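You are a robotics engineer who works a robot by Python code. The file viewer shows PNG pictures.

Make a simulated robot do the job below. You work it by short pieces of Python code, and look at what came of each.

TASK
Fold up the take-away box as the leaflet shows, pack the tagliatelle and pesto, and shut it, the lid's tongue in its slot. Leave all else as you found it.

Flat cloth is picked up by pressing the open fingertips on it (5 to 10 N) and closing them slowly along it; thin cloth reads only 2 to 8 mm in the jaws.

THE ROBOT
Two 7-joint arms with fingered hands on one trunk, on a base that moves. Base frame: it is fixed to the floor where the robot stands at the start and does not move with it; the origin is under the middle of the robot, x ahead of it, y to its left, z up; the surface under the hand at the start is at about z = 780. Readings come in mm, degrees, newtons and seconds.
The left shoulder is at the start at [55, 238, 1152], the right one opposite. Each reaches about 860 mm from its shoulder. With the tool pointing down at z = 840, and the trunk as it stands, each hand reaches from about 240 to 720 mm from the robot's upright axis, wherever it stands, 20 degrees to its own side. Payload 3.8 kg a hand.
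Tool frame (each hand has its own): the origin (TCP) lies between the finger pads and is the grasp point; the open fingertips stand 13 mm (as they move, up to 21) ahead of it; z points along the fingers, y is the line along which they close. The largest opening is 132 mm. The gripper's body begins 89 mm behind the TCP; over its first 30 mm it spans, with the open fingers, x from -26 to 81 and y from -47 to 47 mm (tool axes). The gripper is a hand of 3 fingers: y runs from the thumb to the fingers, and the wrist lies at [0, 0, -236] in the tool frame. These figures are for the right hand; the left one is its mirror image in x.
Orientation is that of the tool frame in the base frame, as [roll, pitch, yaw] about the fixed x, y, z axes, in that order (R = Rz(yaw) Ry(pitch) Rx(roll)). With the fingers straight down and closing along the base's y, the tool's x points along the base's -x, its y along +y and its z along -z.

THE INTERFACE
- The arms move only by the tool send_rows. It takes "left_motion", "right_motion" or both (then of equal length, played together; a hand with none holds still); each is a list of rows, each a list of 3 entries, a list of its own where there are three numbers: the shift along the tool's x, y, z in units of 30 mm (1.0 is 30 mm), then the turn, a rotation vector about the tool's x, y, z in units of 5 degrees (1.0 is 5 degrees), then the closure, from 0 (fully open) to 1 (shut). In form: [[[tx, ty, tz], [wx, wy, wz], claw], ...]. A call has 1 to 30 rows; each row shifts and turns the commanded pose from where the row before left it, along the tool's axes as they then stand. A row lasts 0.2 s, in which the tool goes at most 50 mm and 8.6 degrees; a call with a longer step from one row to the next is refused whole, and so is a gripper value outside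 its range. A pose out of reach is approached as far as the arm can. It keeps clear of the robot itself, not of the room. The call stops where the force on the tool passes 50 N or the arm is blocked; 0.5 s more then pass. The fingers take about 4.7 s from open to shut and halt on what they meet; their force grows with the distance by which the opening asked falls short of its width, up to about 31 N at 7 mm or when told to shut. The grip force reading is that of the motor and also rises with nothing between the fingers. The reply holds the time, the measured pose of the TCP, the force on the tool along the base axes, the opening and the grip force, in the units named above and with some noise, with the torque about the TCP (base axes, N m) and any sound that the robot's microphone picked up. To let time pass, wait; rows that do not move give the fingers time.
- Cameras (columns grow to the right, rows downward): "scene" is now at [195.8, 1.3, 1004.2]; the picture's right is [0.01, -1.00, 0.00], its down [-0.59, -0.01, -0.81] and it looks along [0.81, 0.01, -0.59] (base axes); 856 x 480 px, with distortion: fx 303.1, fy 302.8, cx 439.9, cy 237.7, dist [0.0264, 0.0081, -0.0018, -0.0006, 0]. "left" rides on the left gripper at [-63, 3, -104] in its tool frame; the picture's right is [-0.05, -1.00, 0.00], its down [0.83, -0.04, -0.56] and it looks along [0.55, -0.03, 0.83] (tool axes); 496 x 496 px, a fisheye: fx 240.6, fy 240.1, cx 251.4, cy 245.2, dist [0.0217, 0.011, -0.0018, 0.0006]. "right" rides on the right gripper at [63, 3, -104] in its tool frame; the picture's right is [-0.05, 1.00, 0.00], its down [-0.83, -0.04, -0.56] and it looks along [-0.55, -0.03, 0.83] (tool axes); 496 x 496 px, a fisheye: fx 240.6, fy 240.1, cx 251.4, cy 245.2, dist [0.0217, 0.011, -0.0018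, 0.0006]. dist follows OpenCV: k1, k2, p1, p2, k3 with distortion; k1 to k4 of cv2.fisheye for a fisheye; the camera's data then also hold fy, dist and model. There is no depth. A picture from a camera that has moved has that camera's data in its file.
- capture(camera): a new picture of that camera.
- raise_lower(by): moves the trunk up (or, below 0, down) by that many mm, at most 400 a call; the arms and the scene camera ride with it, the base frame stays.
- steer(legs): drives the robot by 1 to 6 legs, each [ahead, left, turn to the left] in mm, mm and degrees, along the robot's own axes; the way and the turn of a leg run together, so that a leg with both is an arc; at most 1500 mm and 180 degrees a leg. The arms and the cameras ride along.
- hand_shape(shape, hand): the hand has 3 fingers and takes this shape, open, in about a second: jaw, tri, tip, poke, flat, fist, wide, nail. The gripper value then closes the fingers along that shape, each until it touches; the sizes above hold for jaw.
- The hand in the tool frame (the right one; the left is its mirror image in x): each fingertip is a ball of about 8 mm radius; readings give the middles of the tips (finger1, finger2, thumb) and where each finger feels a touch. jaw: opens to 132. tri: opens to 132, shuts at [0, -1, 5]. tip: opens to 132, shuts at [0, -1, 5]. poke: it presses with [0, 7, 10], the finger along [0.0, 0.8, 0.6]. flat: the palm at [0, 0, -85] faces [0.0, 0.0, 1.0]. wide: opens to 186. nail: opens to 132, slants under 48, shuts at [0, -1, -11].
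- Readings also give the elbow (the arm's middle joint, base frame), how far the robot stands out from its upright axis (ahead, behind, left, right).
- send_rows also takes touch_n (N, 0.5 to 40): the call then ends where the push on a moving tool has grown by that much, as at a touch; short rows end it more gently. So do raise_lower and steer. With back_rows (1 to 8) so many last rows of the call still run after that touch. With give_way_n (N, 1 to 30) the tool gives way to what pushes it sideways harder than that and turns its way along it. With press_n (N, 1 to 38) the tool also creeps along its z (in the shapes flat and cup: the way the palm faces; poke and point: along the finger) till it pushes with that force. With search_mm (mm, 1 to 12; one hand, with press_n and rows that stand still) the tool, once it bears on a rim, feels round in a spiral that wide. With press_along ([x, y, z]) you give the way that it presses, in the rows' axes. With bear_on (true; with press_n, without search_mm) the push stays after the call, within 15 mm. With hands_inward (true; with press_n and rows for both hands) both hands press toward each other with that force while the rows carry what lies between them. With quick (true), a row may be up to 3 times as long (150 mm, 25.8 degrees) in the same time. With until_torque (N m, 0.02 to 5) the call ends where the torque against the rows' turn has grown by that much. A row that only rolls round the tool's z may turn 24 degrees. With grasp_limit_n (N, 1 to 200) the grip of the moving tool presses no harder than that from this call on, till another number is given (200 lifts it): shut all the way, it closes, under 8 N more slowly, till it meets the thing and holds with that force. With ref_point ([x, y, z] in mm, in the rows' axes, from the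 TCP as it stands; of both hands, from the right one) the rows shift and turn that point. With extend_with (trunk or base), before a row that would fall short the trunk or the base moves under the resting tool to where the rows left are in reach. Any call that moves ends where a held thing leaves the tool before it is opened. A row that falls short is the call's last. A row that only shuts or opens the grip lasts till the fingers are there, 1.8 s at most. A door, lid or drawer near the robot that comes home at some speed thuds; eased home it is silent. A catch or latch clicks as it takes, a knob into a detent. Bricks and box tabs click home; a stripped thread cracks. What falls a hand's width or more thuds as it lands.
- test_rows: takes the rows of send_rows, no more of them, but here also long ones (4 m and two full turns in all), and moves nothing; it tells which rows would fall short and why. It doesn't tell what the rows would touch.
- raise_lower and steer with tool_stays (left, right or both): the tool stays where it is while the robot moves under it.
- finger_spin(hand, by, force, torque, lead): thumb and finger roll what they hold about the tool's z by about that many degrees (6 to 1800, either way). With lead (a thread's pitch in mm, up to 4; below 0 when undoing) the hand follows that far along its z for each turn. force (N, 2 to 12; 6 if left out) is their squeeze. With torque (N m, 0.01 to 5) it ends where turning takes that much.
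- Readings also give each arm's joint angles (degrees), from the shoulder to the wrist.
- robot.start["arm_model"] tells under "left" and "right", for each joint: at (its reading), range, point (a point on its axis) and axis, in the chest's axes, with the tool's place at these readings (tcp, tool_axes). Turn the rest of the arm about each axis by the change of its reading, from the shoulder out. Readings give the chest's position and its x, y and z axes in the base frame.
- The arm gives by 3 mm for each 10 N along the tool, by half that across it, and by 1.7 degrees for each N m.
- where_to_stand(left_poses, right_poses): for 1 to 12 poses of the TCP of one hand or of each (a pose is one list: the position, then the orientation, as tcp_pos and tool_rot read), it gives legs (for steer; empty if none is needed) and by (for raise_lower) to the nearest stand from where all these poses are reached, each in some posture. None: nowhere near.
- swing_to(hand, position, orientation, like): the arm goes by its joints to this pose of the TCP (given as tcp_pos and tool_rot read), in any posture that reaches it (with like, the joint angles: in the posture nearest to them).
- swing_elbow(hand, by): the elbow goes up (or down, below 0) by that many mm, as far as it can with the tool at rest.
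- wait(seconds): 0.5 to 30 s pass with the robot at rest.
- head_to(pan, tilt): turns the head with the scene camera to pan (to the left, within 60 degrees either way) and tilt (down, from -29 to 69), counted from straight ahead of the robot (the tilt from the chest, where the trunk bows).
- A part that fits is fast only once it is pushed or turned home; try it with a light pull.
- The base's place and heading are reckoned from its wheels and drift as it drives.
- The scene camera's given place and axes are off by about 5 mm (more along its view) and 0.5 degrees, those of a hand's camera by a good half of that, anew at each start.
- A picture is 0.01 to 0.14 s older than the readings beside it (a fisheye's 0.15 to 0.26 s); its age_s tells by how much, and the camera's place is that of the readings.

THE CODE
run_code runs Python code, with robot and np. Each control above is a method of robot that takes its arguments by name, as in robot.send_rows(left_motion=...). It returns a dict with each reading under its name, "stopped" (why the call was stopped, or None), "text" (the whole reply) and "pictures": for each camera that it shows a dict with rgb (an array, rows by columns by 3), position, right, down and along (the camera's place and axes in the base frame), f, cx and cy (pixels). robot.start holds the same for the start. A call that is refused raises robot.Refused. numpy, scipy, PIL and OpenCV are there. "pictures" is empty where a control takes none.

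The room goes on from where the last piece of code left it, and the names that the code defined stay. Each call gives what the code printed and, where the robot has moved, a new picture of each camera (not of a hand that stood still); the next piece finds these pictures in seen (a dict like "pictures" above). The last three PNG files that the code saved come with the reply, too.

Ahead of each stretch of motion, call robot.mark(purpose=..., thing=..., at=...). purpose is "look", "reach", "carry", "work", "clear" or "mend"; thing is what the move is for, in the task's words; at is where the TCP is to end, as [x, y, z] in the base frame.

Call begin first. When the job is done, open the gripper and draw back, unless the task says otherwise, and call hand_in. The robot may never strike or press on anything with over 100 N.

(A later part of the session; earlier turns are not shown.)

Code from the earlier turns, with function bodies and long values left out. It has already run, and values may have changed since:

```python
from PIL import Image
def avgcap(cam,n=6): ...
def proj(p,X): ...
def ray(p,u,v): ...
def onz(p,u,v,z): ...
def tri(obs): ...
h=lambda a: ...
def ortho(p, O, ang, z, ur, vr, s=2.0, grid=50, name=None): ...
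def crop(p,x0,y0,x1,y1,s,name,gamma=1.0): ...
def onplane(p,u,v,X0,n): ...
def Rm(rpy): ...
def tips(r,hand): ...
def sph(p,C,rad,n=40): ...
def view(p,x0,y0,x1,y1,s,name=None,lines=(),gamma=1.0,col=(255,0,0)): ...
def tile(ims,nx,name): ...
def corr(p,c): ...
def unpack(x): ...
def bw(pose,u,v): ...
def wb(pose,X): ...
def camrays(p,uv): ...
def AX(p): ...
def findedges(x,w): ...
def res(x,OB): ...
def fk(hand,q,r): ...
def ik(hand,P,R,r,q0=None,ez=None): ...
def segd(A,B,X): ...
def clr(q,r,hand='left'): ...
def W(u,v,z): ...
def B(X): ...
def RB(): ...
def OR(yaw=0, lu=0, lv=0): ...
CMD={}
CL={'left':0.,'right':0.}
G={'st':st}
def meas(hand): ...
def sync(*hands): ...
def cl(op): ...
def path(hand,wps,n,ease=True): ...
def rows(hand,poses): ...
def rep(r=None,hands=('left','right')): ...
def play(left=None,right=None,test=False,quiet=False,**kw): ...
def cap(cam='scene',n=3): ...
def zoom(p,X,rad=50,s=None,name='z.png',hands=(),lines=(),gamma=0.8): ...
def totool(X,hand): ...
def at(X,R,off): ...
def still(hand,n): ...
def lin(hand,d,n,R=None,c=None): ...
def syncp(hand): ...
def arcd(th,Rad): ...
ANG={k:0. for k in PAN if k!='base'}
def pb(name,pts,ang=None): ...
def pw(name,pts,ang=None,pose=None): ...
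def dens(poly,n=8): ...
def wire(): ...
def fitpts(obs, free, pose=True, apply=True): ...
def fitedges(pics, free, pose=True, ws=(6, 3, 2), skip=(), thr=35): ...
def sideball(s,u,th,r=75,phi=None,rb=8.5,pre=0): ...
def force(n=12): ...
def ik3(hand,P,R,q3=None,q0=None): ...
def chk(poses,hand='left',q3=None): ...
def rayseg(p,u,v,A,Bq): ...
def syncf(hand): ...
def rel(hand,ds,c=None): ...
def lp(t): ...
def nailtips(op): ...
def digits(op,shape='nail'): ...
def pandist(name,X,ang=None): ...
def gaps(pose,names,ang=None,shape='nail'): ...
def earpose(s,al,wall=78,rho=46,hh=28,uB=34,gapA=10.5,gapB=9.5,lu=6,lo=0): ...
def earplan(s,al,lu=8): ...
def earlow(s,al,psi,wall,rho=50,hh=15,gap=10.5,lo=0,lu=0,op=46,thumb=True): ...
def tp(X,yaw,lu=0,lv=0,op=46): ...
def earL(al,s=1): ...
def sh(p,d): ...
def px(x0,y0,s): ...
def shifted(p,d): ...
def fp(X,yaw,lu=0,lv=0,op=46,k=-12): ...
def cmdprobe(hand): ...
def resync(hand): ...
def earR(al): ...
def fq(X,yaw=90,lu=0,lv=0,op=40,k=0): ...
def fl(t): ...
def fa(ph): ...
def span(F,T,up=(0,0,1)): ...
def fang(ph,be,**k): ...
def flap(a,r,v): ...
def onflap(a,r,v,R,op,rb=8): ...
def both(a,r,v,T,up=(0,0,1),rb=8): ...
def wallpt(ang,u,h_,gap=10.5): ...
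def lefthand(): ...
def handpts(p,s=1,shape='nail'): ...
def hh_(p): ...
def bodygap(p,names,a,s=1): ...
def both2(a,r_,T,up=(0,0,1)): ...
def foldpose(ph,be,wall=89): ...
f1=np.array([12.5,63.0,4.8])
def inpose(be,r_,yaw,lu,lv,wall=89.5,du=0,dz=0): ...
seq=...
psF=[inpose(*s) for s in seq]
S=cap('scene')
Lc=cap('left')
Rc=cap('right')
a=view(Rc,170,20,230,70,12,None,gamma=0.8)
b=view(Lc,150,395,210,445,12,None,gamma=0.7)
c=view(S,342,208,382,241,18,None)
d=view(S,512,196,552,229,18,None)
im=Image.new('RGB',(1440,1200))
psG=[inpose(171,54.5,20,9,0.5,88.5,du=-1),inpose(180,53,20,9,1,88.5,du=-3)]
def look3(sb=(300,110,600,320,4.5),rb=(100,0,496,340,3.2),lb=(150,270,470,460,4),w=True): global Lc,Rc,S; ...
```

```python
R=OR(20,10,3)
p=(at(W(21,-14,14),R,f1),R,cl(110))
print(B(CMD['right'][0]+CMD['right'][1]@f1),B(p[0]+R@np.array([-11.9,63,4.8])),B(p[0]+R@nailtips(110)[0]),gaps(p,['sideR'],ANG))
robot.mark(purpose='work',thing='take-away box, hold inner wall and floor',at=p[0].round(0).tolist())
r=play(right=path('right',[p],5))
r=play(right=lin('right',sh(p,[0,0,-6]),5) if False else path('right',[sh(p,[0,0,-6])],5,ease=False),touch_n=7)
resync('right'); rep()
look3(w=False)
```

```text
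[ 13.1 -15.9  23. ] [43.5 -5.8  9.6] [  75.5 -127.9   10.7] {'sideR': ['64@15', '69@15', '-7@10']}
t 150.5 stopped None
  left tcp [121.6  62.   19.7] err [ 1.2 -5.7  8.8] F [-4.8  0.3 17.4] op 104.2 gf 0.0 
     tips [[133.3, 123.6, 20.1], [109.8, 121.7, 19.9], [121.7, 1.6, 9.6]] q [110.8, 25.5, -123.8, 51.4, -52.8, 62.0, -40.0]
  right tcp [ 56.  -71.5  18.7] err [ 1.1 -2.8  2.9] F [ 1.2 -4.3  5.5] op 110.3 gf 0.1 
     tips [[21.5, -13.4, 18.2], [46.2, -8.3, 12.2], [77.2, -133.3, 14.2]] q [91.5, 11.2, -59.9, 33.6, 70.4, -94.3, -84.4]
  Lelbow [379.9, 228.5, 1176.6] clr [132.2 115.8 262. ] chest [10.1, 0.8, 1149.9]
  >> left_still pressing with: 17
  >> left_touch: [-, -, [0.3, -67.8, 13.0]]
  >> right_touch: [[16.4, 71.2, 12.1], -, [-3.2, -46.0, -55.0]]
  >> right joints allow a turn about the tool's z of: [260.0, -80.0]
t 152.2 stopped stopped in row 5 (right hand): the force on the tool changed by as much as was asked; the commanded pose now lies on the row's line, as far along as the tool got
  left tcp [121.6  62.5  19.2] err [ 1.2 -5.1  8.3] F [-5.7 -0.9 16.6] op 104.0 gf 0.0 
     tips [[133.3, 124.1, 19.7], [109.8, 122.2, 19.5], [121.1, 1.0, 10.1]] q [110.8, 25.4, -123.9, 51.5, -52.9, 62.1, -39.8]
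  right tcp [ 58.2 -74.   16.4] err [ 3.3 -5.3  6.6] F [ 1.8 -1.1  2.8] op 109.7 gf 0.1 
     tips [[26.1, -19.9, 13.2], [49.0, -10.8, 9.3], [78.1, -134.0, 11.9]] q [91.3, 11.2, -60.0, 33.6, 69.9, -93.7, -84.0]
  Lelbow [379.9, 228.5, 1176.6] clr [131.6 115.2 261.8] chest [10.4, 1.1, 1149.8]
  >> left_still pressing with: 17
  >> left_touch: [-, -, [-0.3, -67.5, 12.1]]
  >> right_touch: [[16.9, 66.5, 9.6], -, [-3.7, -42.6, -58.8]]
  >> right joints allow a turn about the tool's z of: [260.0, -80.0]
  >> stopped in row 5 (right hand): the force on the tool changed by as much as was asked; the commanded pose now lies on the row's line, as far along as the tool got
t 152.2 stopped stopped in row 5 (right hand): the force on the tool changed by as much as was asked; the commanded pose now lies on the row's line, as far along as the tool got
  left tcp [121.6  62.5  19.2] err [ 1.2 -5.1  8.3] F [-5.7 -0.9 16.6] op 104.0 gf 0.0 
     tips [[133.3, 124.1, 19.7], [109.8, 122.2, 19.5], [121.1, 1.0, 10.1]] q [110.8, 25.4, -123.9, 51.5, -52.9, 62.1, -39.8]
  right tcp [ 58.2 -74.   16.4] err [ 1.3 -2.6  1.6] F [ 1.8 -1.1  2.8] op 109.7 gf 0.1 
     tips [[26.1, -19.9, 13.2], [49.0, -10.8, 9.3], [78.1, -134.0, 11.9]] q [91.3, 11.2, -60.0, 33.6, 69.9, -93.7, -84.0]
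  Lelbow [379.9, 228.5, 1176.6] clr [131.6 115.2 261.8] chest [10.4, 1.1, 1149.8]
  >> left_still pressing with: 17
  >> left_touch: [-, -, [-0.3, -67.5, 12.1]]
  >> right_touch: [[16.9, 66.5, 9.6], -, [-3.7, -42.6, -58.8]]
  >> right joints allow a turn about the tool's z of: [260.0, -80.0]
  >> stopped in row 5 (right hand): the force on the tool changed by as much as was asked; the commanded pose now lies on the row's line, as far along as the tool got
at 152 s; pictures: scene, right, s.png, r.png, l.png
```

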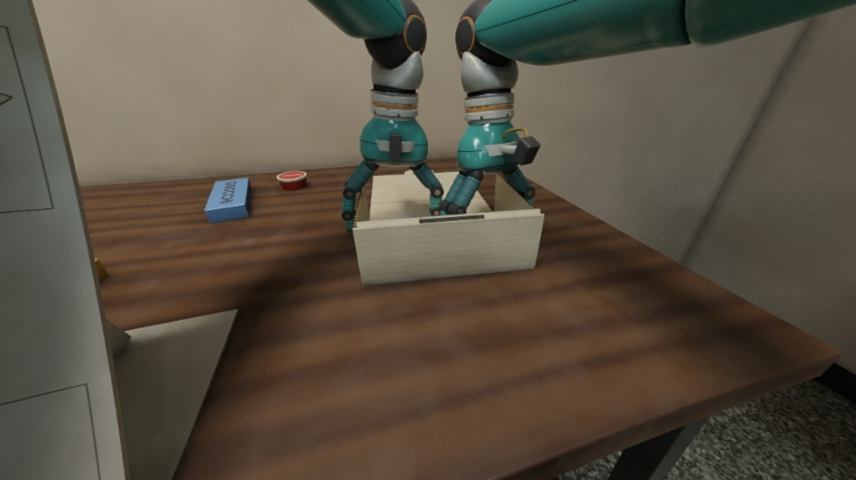

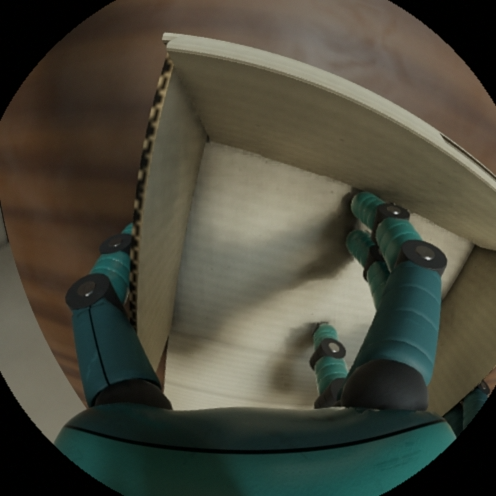

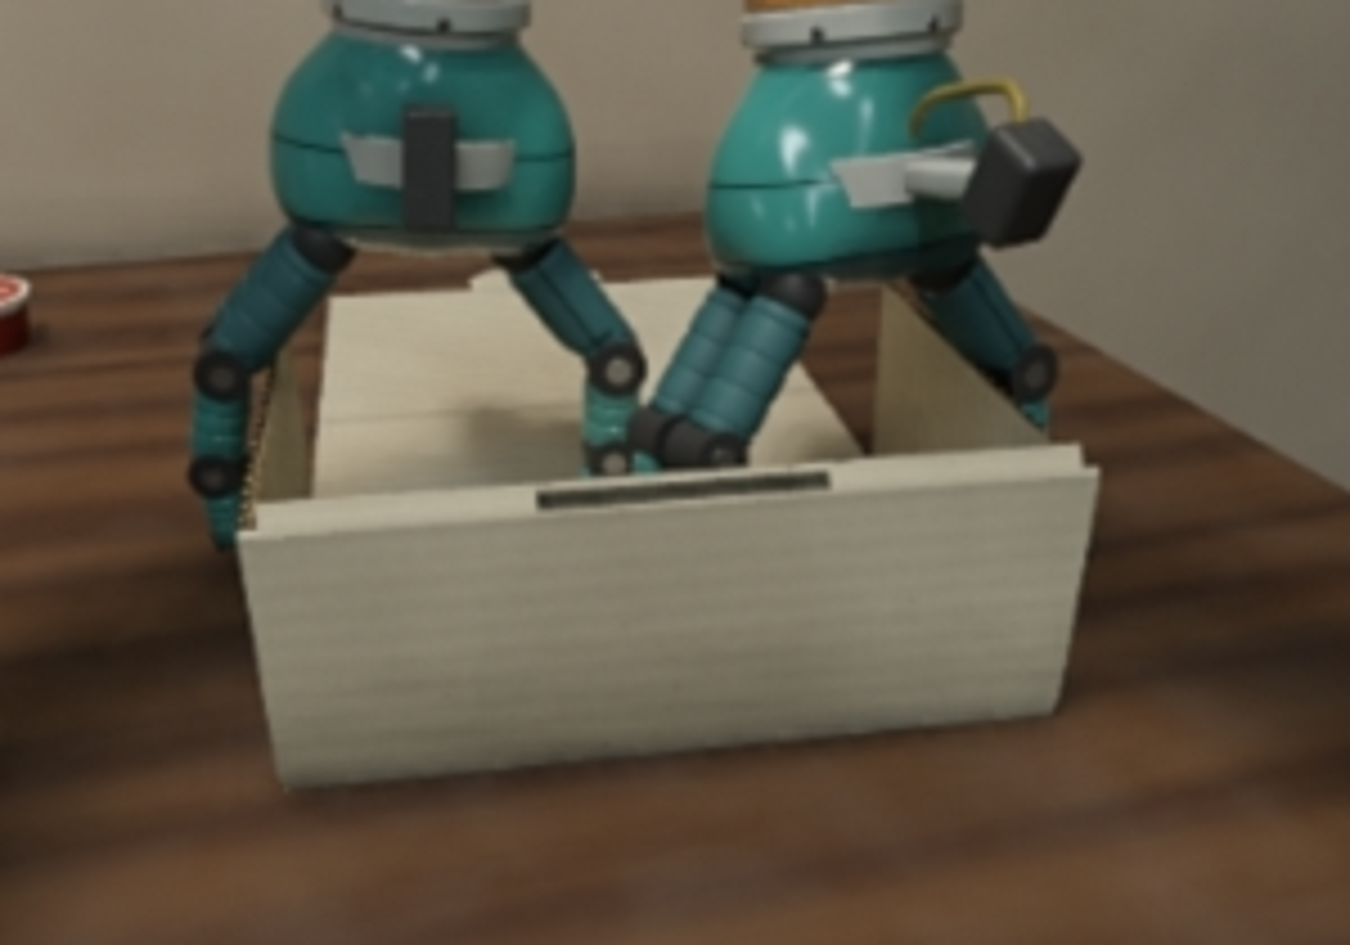

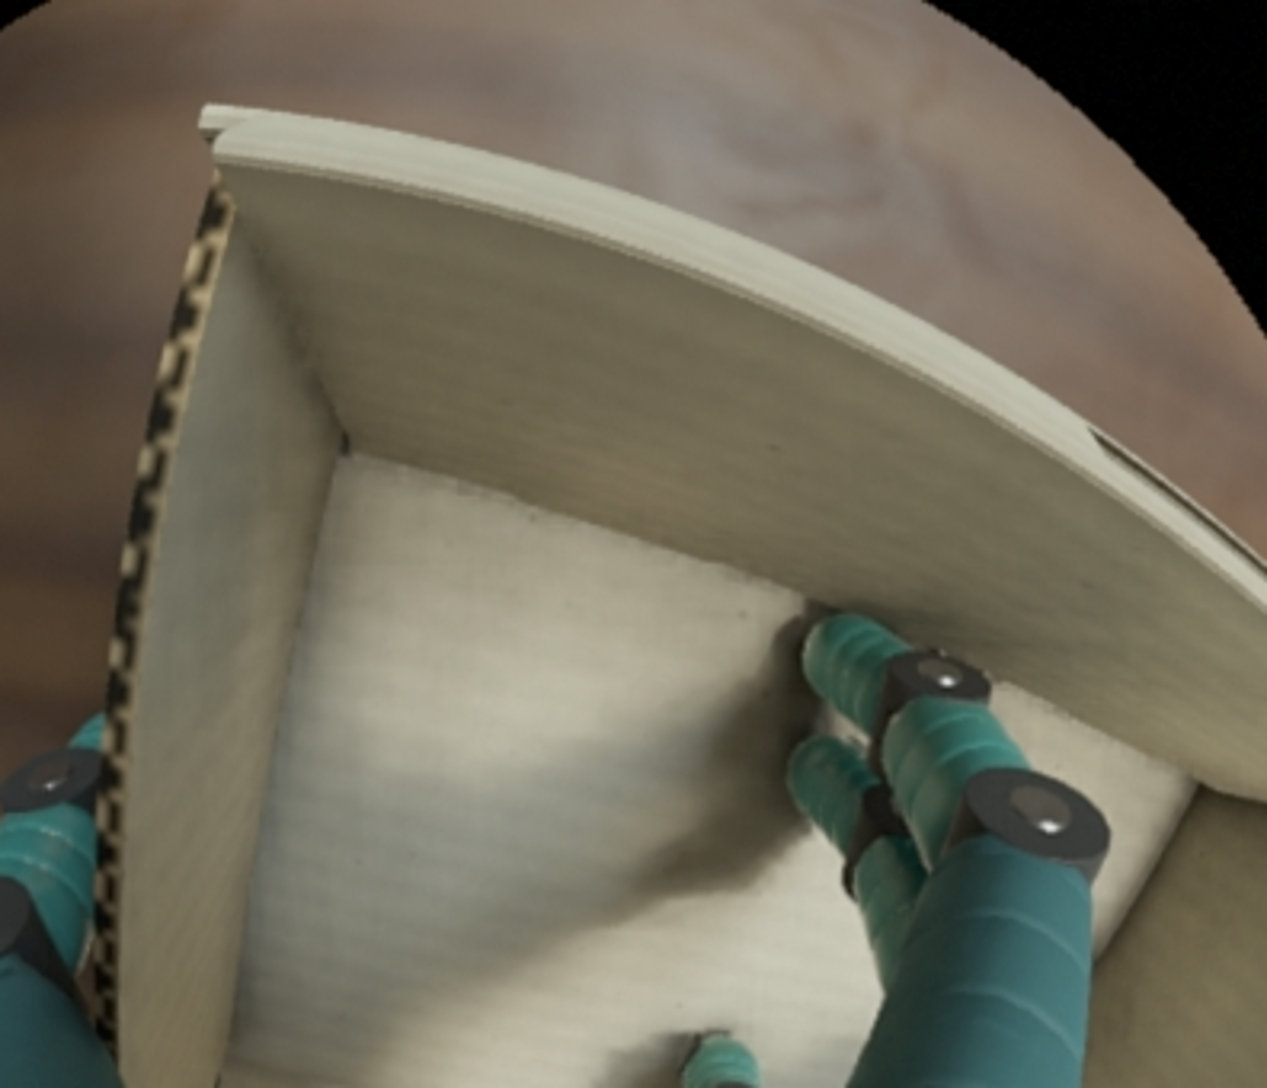

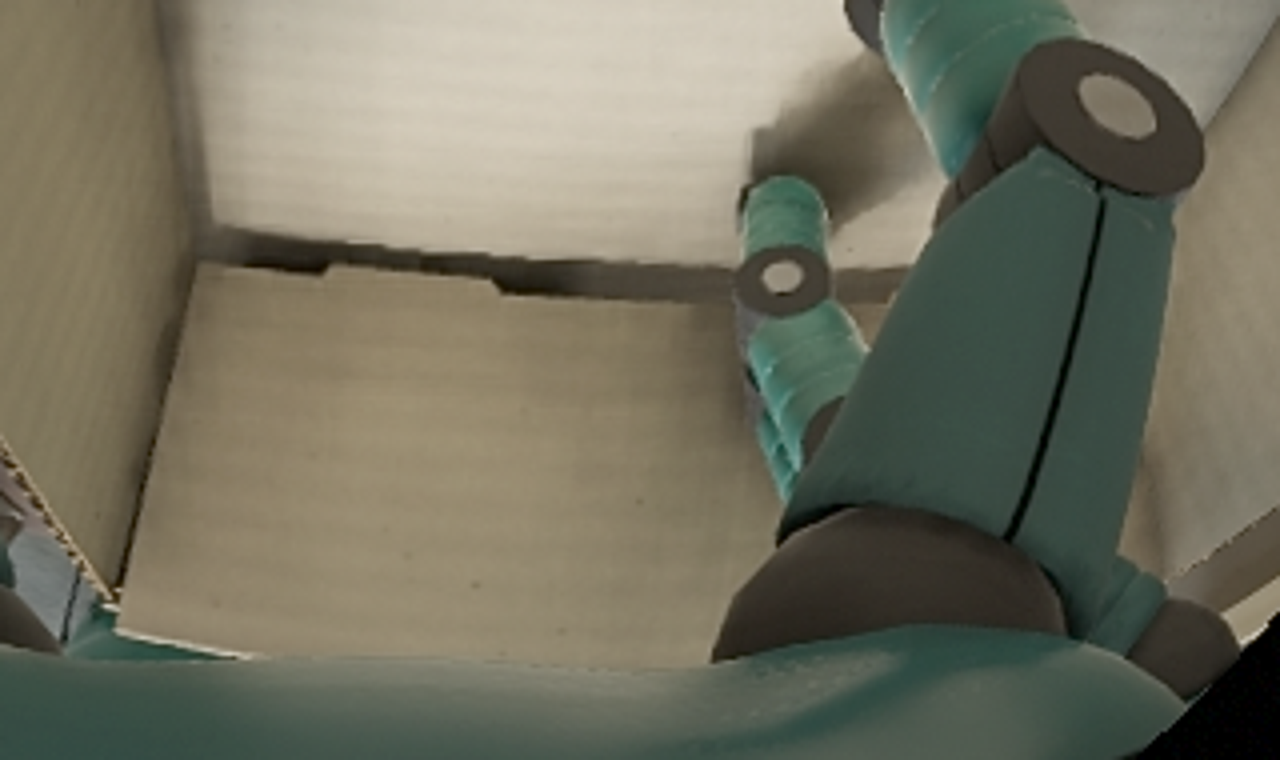

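```python
p0=(*CMD['right'],CL['right'])
r=play(right=[sh(p0,[0,-3,-0.5]),sh(p0,[0,-6,-1.5]),sh(p0,[0,-7.5,-3]),sh(p0,[0,-7.5,-4.5]),sh(p0,[0,-7.5,-4.5]),sh(p0,[0,-7.5,-4.5])])
ANG.update(front=89,spine=25,inner=140,sideR=90,sideL=90)
look3(rb=(100,0,496,440,2.8),lb=(40,120,496,460,2.8))
```

```text
t 153.8 stopped None
  left tcp [121.7  62.3  19.5] err [ 1.3 -5.4  8.6] F [-4.1  0.1 18.1] op 104.1 gf 0.2 
     tips [[133.4, 123.9, 19.9], [109.9, 122.0, 19.7], [121.2, 0.8, 10.5]] q [110.8, 25.4, -123.8, 51.4, -52.8, 62.0, -39.9]
  right tcp [ 58.2 -77.1  14. ] err [1.4 1.8 3.7] F [3.2 1.2 5.9] op 110.6 gf 0.1 
     tips [[26.0, -23.0, 12.0], [47.4, -12.3, 8.1], [78.5, -137.3, 9.0]] q [90.8, 11.8, -59.5, 33.5, 70.3, -93.4, -85.1]
  Lelbow [379.9, 228.5, 1176.6] clr [132.1 115.7 262. ] chest [10.2, 1.3, 1150.0]
  >> left_mean force: [-4.78, -1.9, 17.55]
  >> left_still pressing with: 17
  >> left_touch: [-, -, [0.3, -68.0, 12.6]]
  >> right_mean force: [2.91, 1.41, 5.82]
  >> right_touch: [[17.3, 67.0, 8.6], [-15.9, 69.9, 13.1], -]
  >> right joints allow a turn about the tool's z of: [260.0, -80.0]
at 154 s; pictures: scene, right, s.png, r.png, l.png
```

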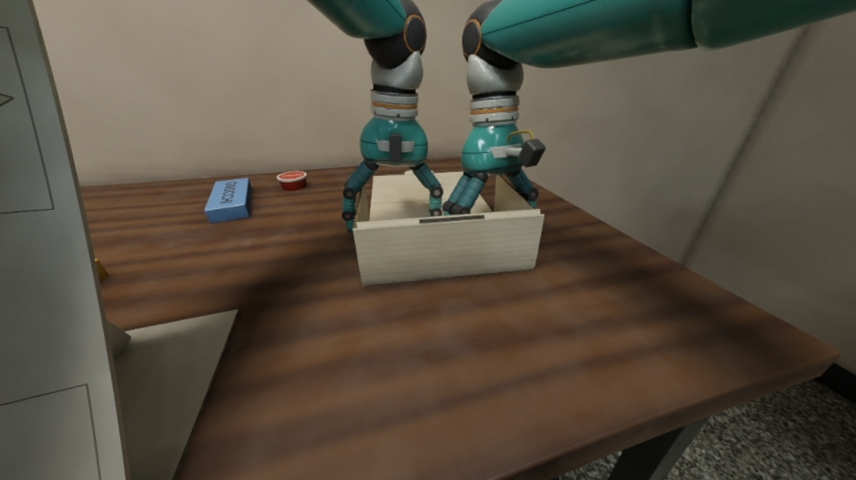

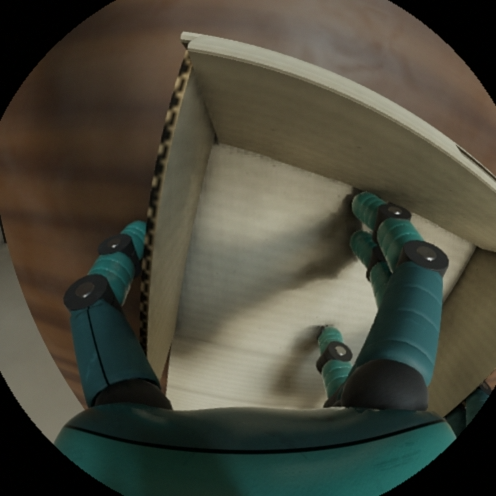

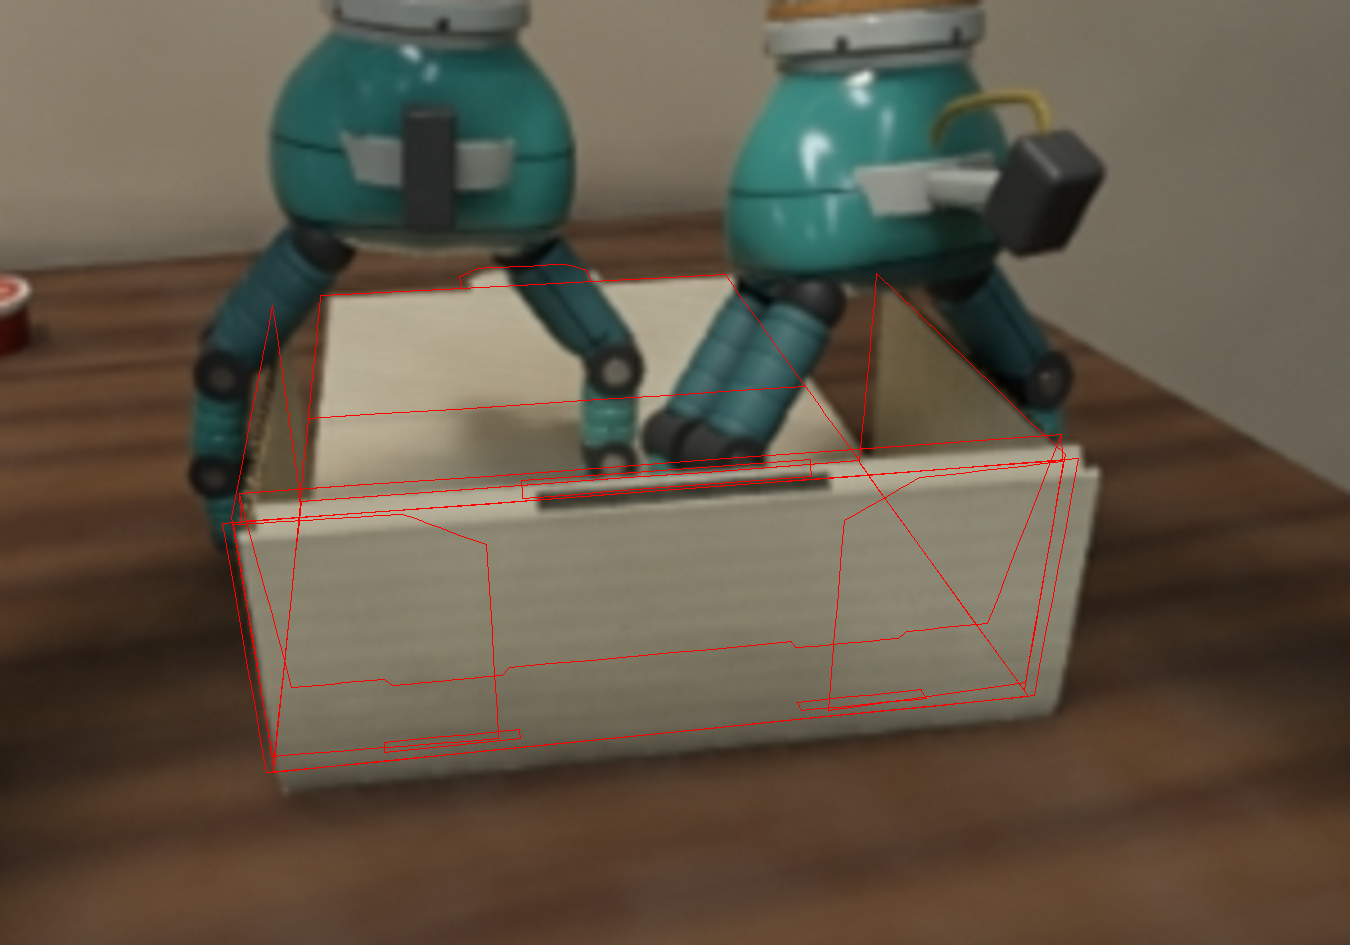

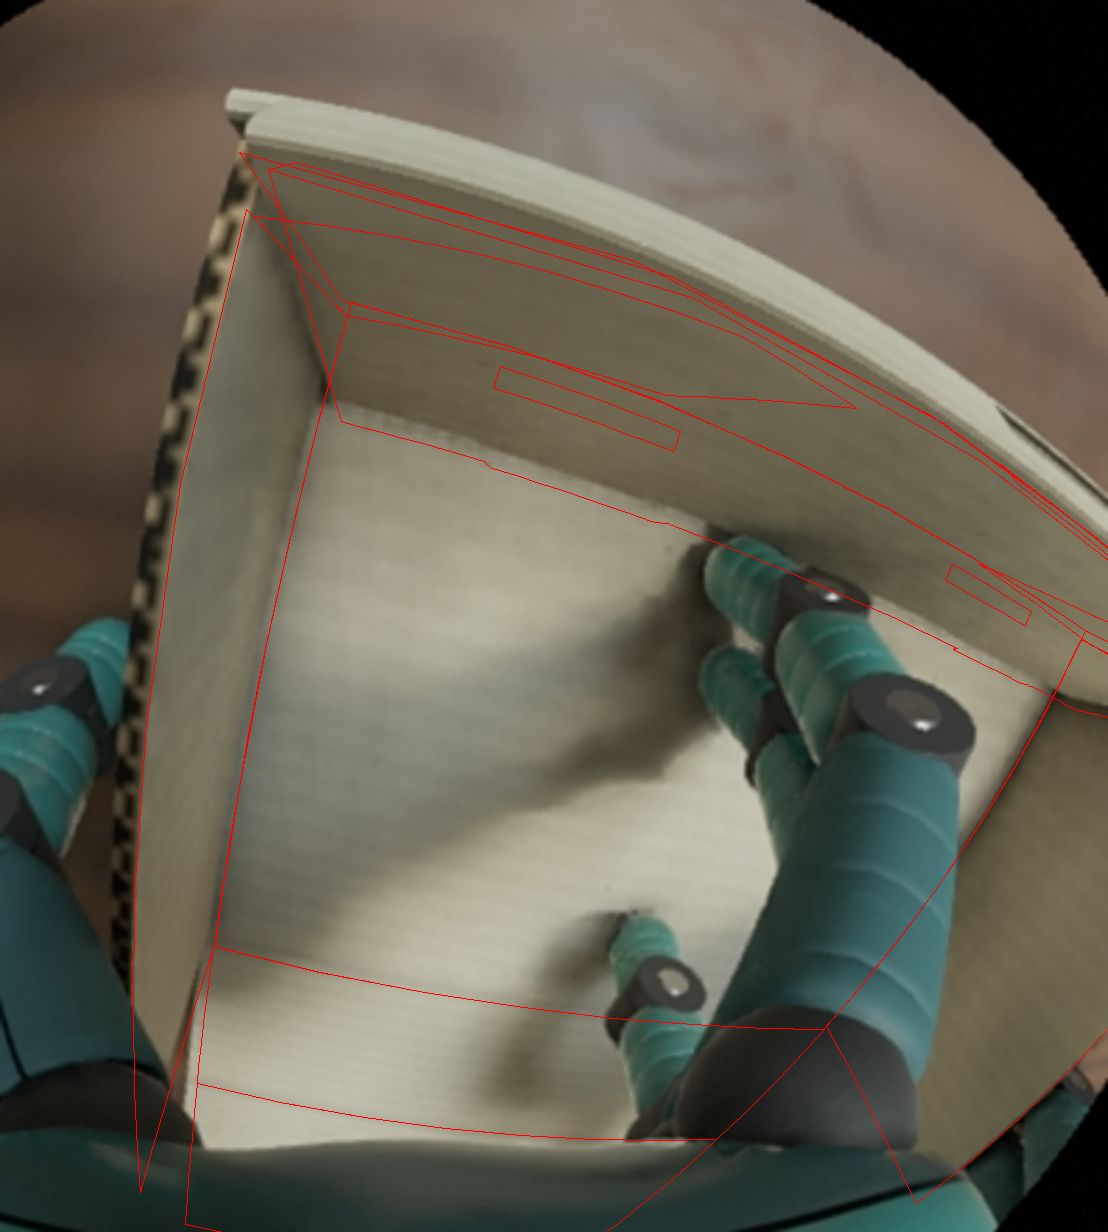

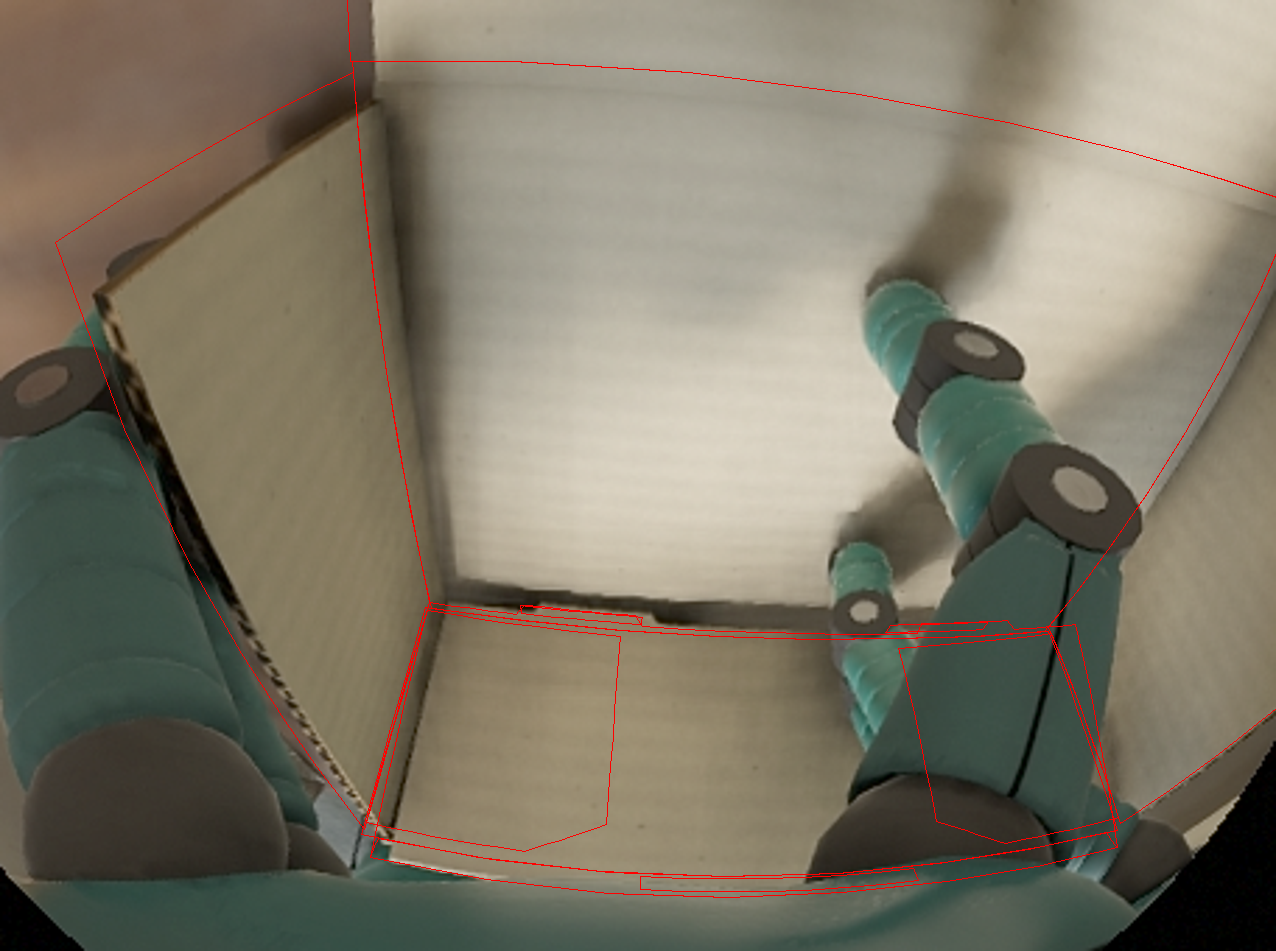

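```python
ps_=px(300,110,4.5); pr_=px(100,0,2.8); pl_=px(40,120,2.8)
obs=[(S,'front',(-74.3,108,-2.2),ps_(236,540)),(S,'front',(-74.3,-108,-2.2),ps_(1100,472)),
     (S,'front',(1.5,108,-2.2),ps_(281,790)),(S,'front',(1.5,-108,-2.2),ps_(1057,710)),
     (Rc,'front',(-74.3,-108,-1.1),pr_(226,100)),(Rc,'inner',(-153.6,-101,-2.2),pr_(332,401)),(Rc,'spine',(-81,-103.5,-1.1),pr_(246,128)),
     (Lc,'sideL',(161.5,181.3,-1.1),pl_(99,294)),(Lc,'sideL',(161.5,106.3),pl_(380,100)),(Lc,'inner',(-153.6,101,-2.2),pl_(446,603)),(Lc,'spine',(-81,103.5,-1.1),pl_(387,858))]
fitpts(obs,['front','spine','inner','sideL'])
resync('left'); rep()
thL=np.array([0,-61.2,4.3])
R=OR(0,3,-3)
def lth(u,v,z,R=R): return (at(W(u,v,z),R,thL),R,CL['left'])
t0=B(tips(G['st'],'left'))[2]
wL=[lth(t0[0],t0[1]+2,14,CMD['left'][1]),lth(t0[0]-8,t0[1]+14,50,OR(0,0,-6)),lth(80,42,92,OR(0,1,-4)),lth(35,55,112),lth(8,56,110)]
pL=path('left',wL,12)
for p in pL: print(B(p[0]).round(0),gaps(p,['sideL','spine']))
print(chk(pL)); play(left=pL,test=True)
```

```text
pose [494.04, 20.76, 13.34, 783.1] {'front': 92.4, 'spine': 34.6, 'inner': 129.7, 'sideL': 90.5} res [-0.8, -2.6, -0.5, -1.1, -1.5, -0.1, 0.1, 1.1, -0.4, -0.6, -0.4, -0.3, -0.5, 0.0, -0.0, 0.0, -1.1, -0.1, -2.0, -0.3, -2.2, 0.5]
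t 153.8 stopped None
  left tcp [127.5  66.2  19.5] err [ 1.  -4.8  9.5] F [-4.1  0.  18.1] op 104.1 gf 0.2 
     tips [[138.5, 128.0, 19.9], [115.0, 125.8, 19.7], [127.7, 4.8, 10.5]] q [110.8, 25.4, -123.8, 51.4, -52.8, 62.0, -39.9]
  right tcp [ 65.6 -73.9  14. ] err [1.4 1.8 3.7] F [3.2 1.2 5.9] op 110.6 gf 0.1 
     tips [[32.8, -20.2, 12.0], [54.0, -9.2, 8.1], [86.6, -133.8, 9.0]] q [90.8, 11.8, -59.5, 33.5, 70.3, -93.4, -85.1]
  Lelbow [379.9, 228.5, 1176.6] clr [132.1 115.7 262. ] chest [10.2, 1.3, 1150.0]
  >> left_mean force: [-4.78, -1.9, 17.55]
  >> left_still pressing with: 17
  >> left_touch: [-, -, [0.3, -68.0, 12.6]]
  >> right_mean force: [2.91, 1.41, 5.82]
  >> right_touch: [[17.3, 67.0, 8.6], [-15.9, 69.9, 13.1], -]
  >> right joints allow a turn about the tool's z of: [260.0, -80.0]
[127.  69.  16.] {'sideL': ['-1@10', '-1@10', '70@15'], 'spine': ['95@10', '119@10', '108@12']}
[126.  67.  29.] {'sideL': ['5@7', '5@7', '77@15'], 'spine': ['95@9', '119@9', '108@10']}
[124.  73.  47.] {'sideL': ['15@4', '16@4', '81@13'], 'spine': ['96@6', '120@6', '105@7']}
[118.  80.  64.] {'sideL': ['24@0', '24@0', '76@0'], 'spine': ['96@4', '118@4', '100@5']}
[109.  88.  78.] {'sideL': ['32@0', '32@0', '68@0'], 'spine': ['90@1', '112@1', '91@3']}
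[95. 96. 90.] {'sideL': ['43@0', '42@0', '61@0'], 'spine': ['83@0', '103@0', '77@1']}
[ 80. 103. 101.] {'sideL': ['52@0', '52@0', '56@0'], 'spine': ['77@0', '95@0', '63@0']}
[ 64. 108. 110.] {'sideL': ['61@0', '61@0', '55@0'], 'spine': ['73@0', '88@0', '50@0']}
[ 46. 113. 118.] {'sideL': ['69@0', '69@0', '54@0'], 'spine': ['73@0', '83@0', '38@0']}
[ 28. 117. 119.] {'sideL': ['73@0', '72@0', '52@0'], 'spine': ['73@0', '78@0', '26@0']}
[ 15. 117. 119.] {'sideL': ['73@0', '72@0', '51@0'], 'spine': ['73@0', '74@0', '20@0']}
[  8. 117. 117.] {'sideL': ['72@0', '71@0', '51@0'], 'spine': ['73@0', '72@0', '19@0']}
[126.5  68.6  16.3] [ 110.4   24.  -123.8   49.8  -53.8   64.   -38.4] 0.0 [ 378.4  220.6 1172.2] [127.7 113.6 266.1]
[126.3  67.1  28.6] [ 111.8   24.7 -123.8   51.   -53.4   64.6  -38.2] 0.0 [ 378.1  221.8 1181.7] [137.  122.3 265.7]
[123.7  73.   47.3] [ 114.5   27.7 -123.8   55.9  -53.5   64.1  -37.7] 0.0 [ 376.7  233.7 1201.4] [155.8 136.3 256.7]
[118.4  80.5  63.7] [ 116.9   30.9 -123.8   61.1  -53.9   63.4  -36.9] 0.0 [ 373.9  247.  1220.1] [172.5 148.3 245.4]
[108.6  88.2  77.9] [ 119.3   34.2 -123.8   66.9  -54.3   62.5  -35.3] 0.0 [ 369.5  261.3 1237.9] [187.6 158.  231.4]
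[94.8 96.4 90.5] [ 121.7   37.7 -123.8   73.3  -55.1   61.4  -33.1] 0.0 [ 363.4  276.6 1255.2] [201.5 164.8 214.4]
[ 79.7 102.9 100.8] [ 123.8   40.7 -123.8   79.1  -55.9   60.4  -30.8] 0.0 [ 356.9  289.8 1269.7] [212.8 168.5 197.7]
[ 63.5 108.1 110.5] [ 125.7   43.1 -123.8   84.   -56.1   60.1  -29. ] 0.0 [ 350.4  300.2 1281.8] [222.  170.8 182.6]
[ 45.9 113.2 118. ] [ 127.3   45.4 -123.8   88.8  -56.5   59.6  -27. ] 0.0 [ 343.8  310.4 1292.2] [229.8 170.6 166.7]
[ 27.8 117.  119.4] [ 128.4   47.2 -123.8   93.6  -57.7   58.5  -24.3] 0.0 [ 338.8  318.2 1298.7] [234.7 165.7 152. ]
[ 14.9 117.2 118.6] [ 129.1   47.8 -123.8   96.7  -58.9   57.5  -21.8] 0.0 [ 336.4  320.6 1302.2] [237.3 161.6 144. ]
[  8.3 116.9 117.5] [ 129.3   48.  -123.8   98.2  -59.5   57.   -20.4] 0.0 [ 335.6  321.2 1303.5] [238.3 159.2 140.5]
None
every row is in reach
left fingertips at the last pose, as now bent (base frame): [[473.0, 199.0, 898.0], [450.0, 193.0, 899.0], [489.0, 77.0, 893.0]]
at 154 s; pictures: scene
```

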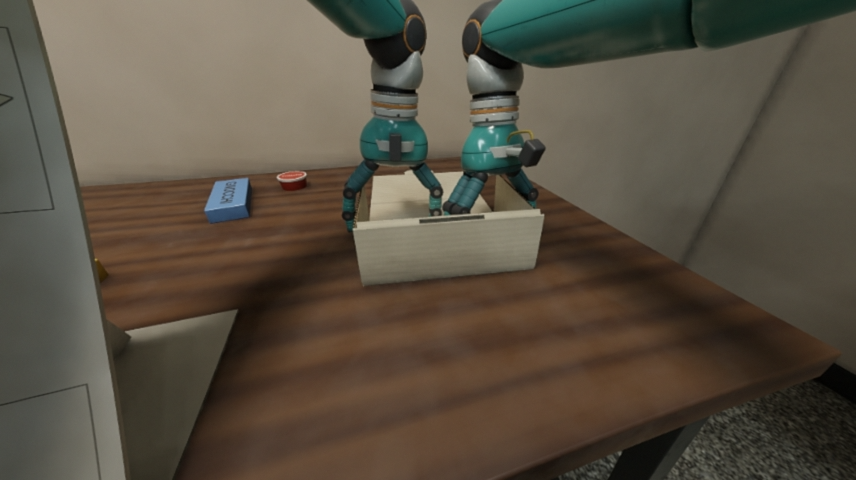

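```python
wL=[lth(t0[0],t0[1]+3,14,CMD['left'][1]),lth(t0[0]-8,t0[1]+14,50,OR(0,0,-6)),lth(80,42,92,OR(0,1,-4)),lth(35,54,106),lth(9,55,100)]
pL=path('left',wL,11); p0=(*CMD['right'],CL['right'])
robot.mark(purpose='reach',thing='take-away box, top of the inner wall',at=wL[-1][0].round(0).tolist())
r=play(left=pL,right=[sh(p0,[0,0,-1.5])]*11)
look3(sb=(330,130,560,300,6),rb=(100,0,496,440,2.8),lb=(150,60,496,420,3.4))
```

```text
t 156.5 stopped None
  left tcp [ 10.3 116.3 107. ] err [ 1.   0.4 -0.5] F [ 0.1 -0.2 -0.4] op 103.2 gf 0.0 
     tips [[21.8, 177.9, 104.9], [-1.7, 176.0, 105.9], [9.5, 55.8, 99.4]] q [130.5, 45.8, -127.8, 97.7, -57.2, 53.5, -22.3]
  right tcp [ 66.2 -73.2  13.5] err [1.9 2.5 4.7] F [0.  1.  9.3] op 110.8 gf 0.1 
     tips [[33.1, -19.3, 11.1], [54.8, -9.1, 8.5], [87.1, -134.6, 7.7]] q [90.8, 11.7, -59.3, 33.1, 70.6, -93.3, -86.0]
  Lelbow [341.2, 310.4, 1308.6] clr [240.6 154.8 143. ] chest [11.0, 0.4, 1149.7]
  >> right_touch: [[16.8, 66.5, 8.5], [-15.7, 69.3, 12.5], -]
  >> left joints allow a turn about the tool's z of: [160.0, -210.0]
  >> right joints allow a turn about the tool's z of: [260.0, -80.0]
at 156 s; pictures: scene, left, s.png, r.png, l.png
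```

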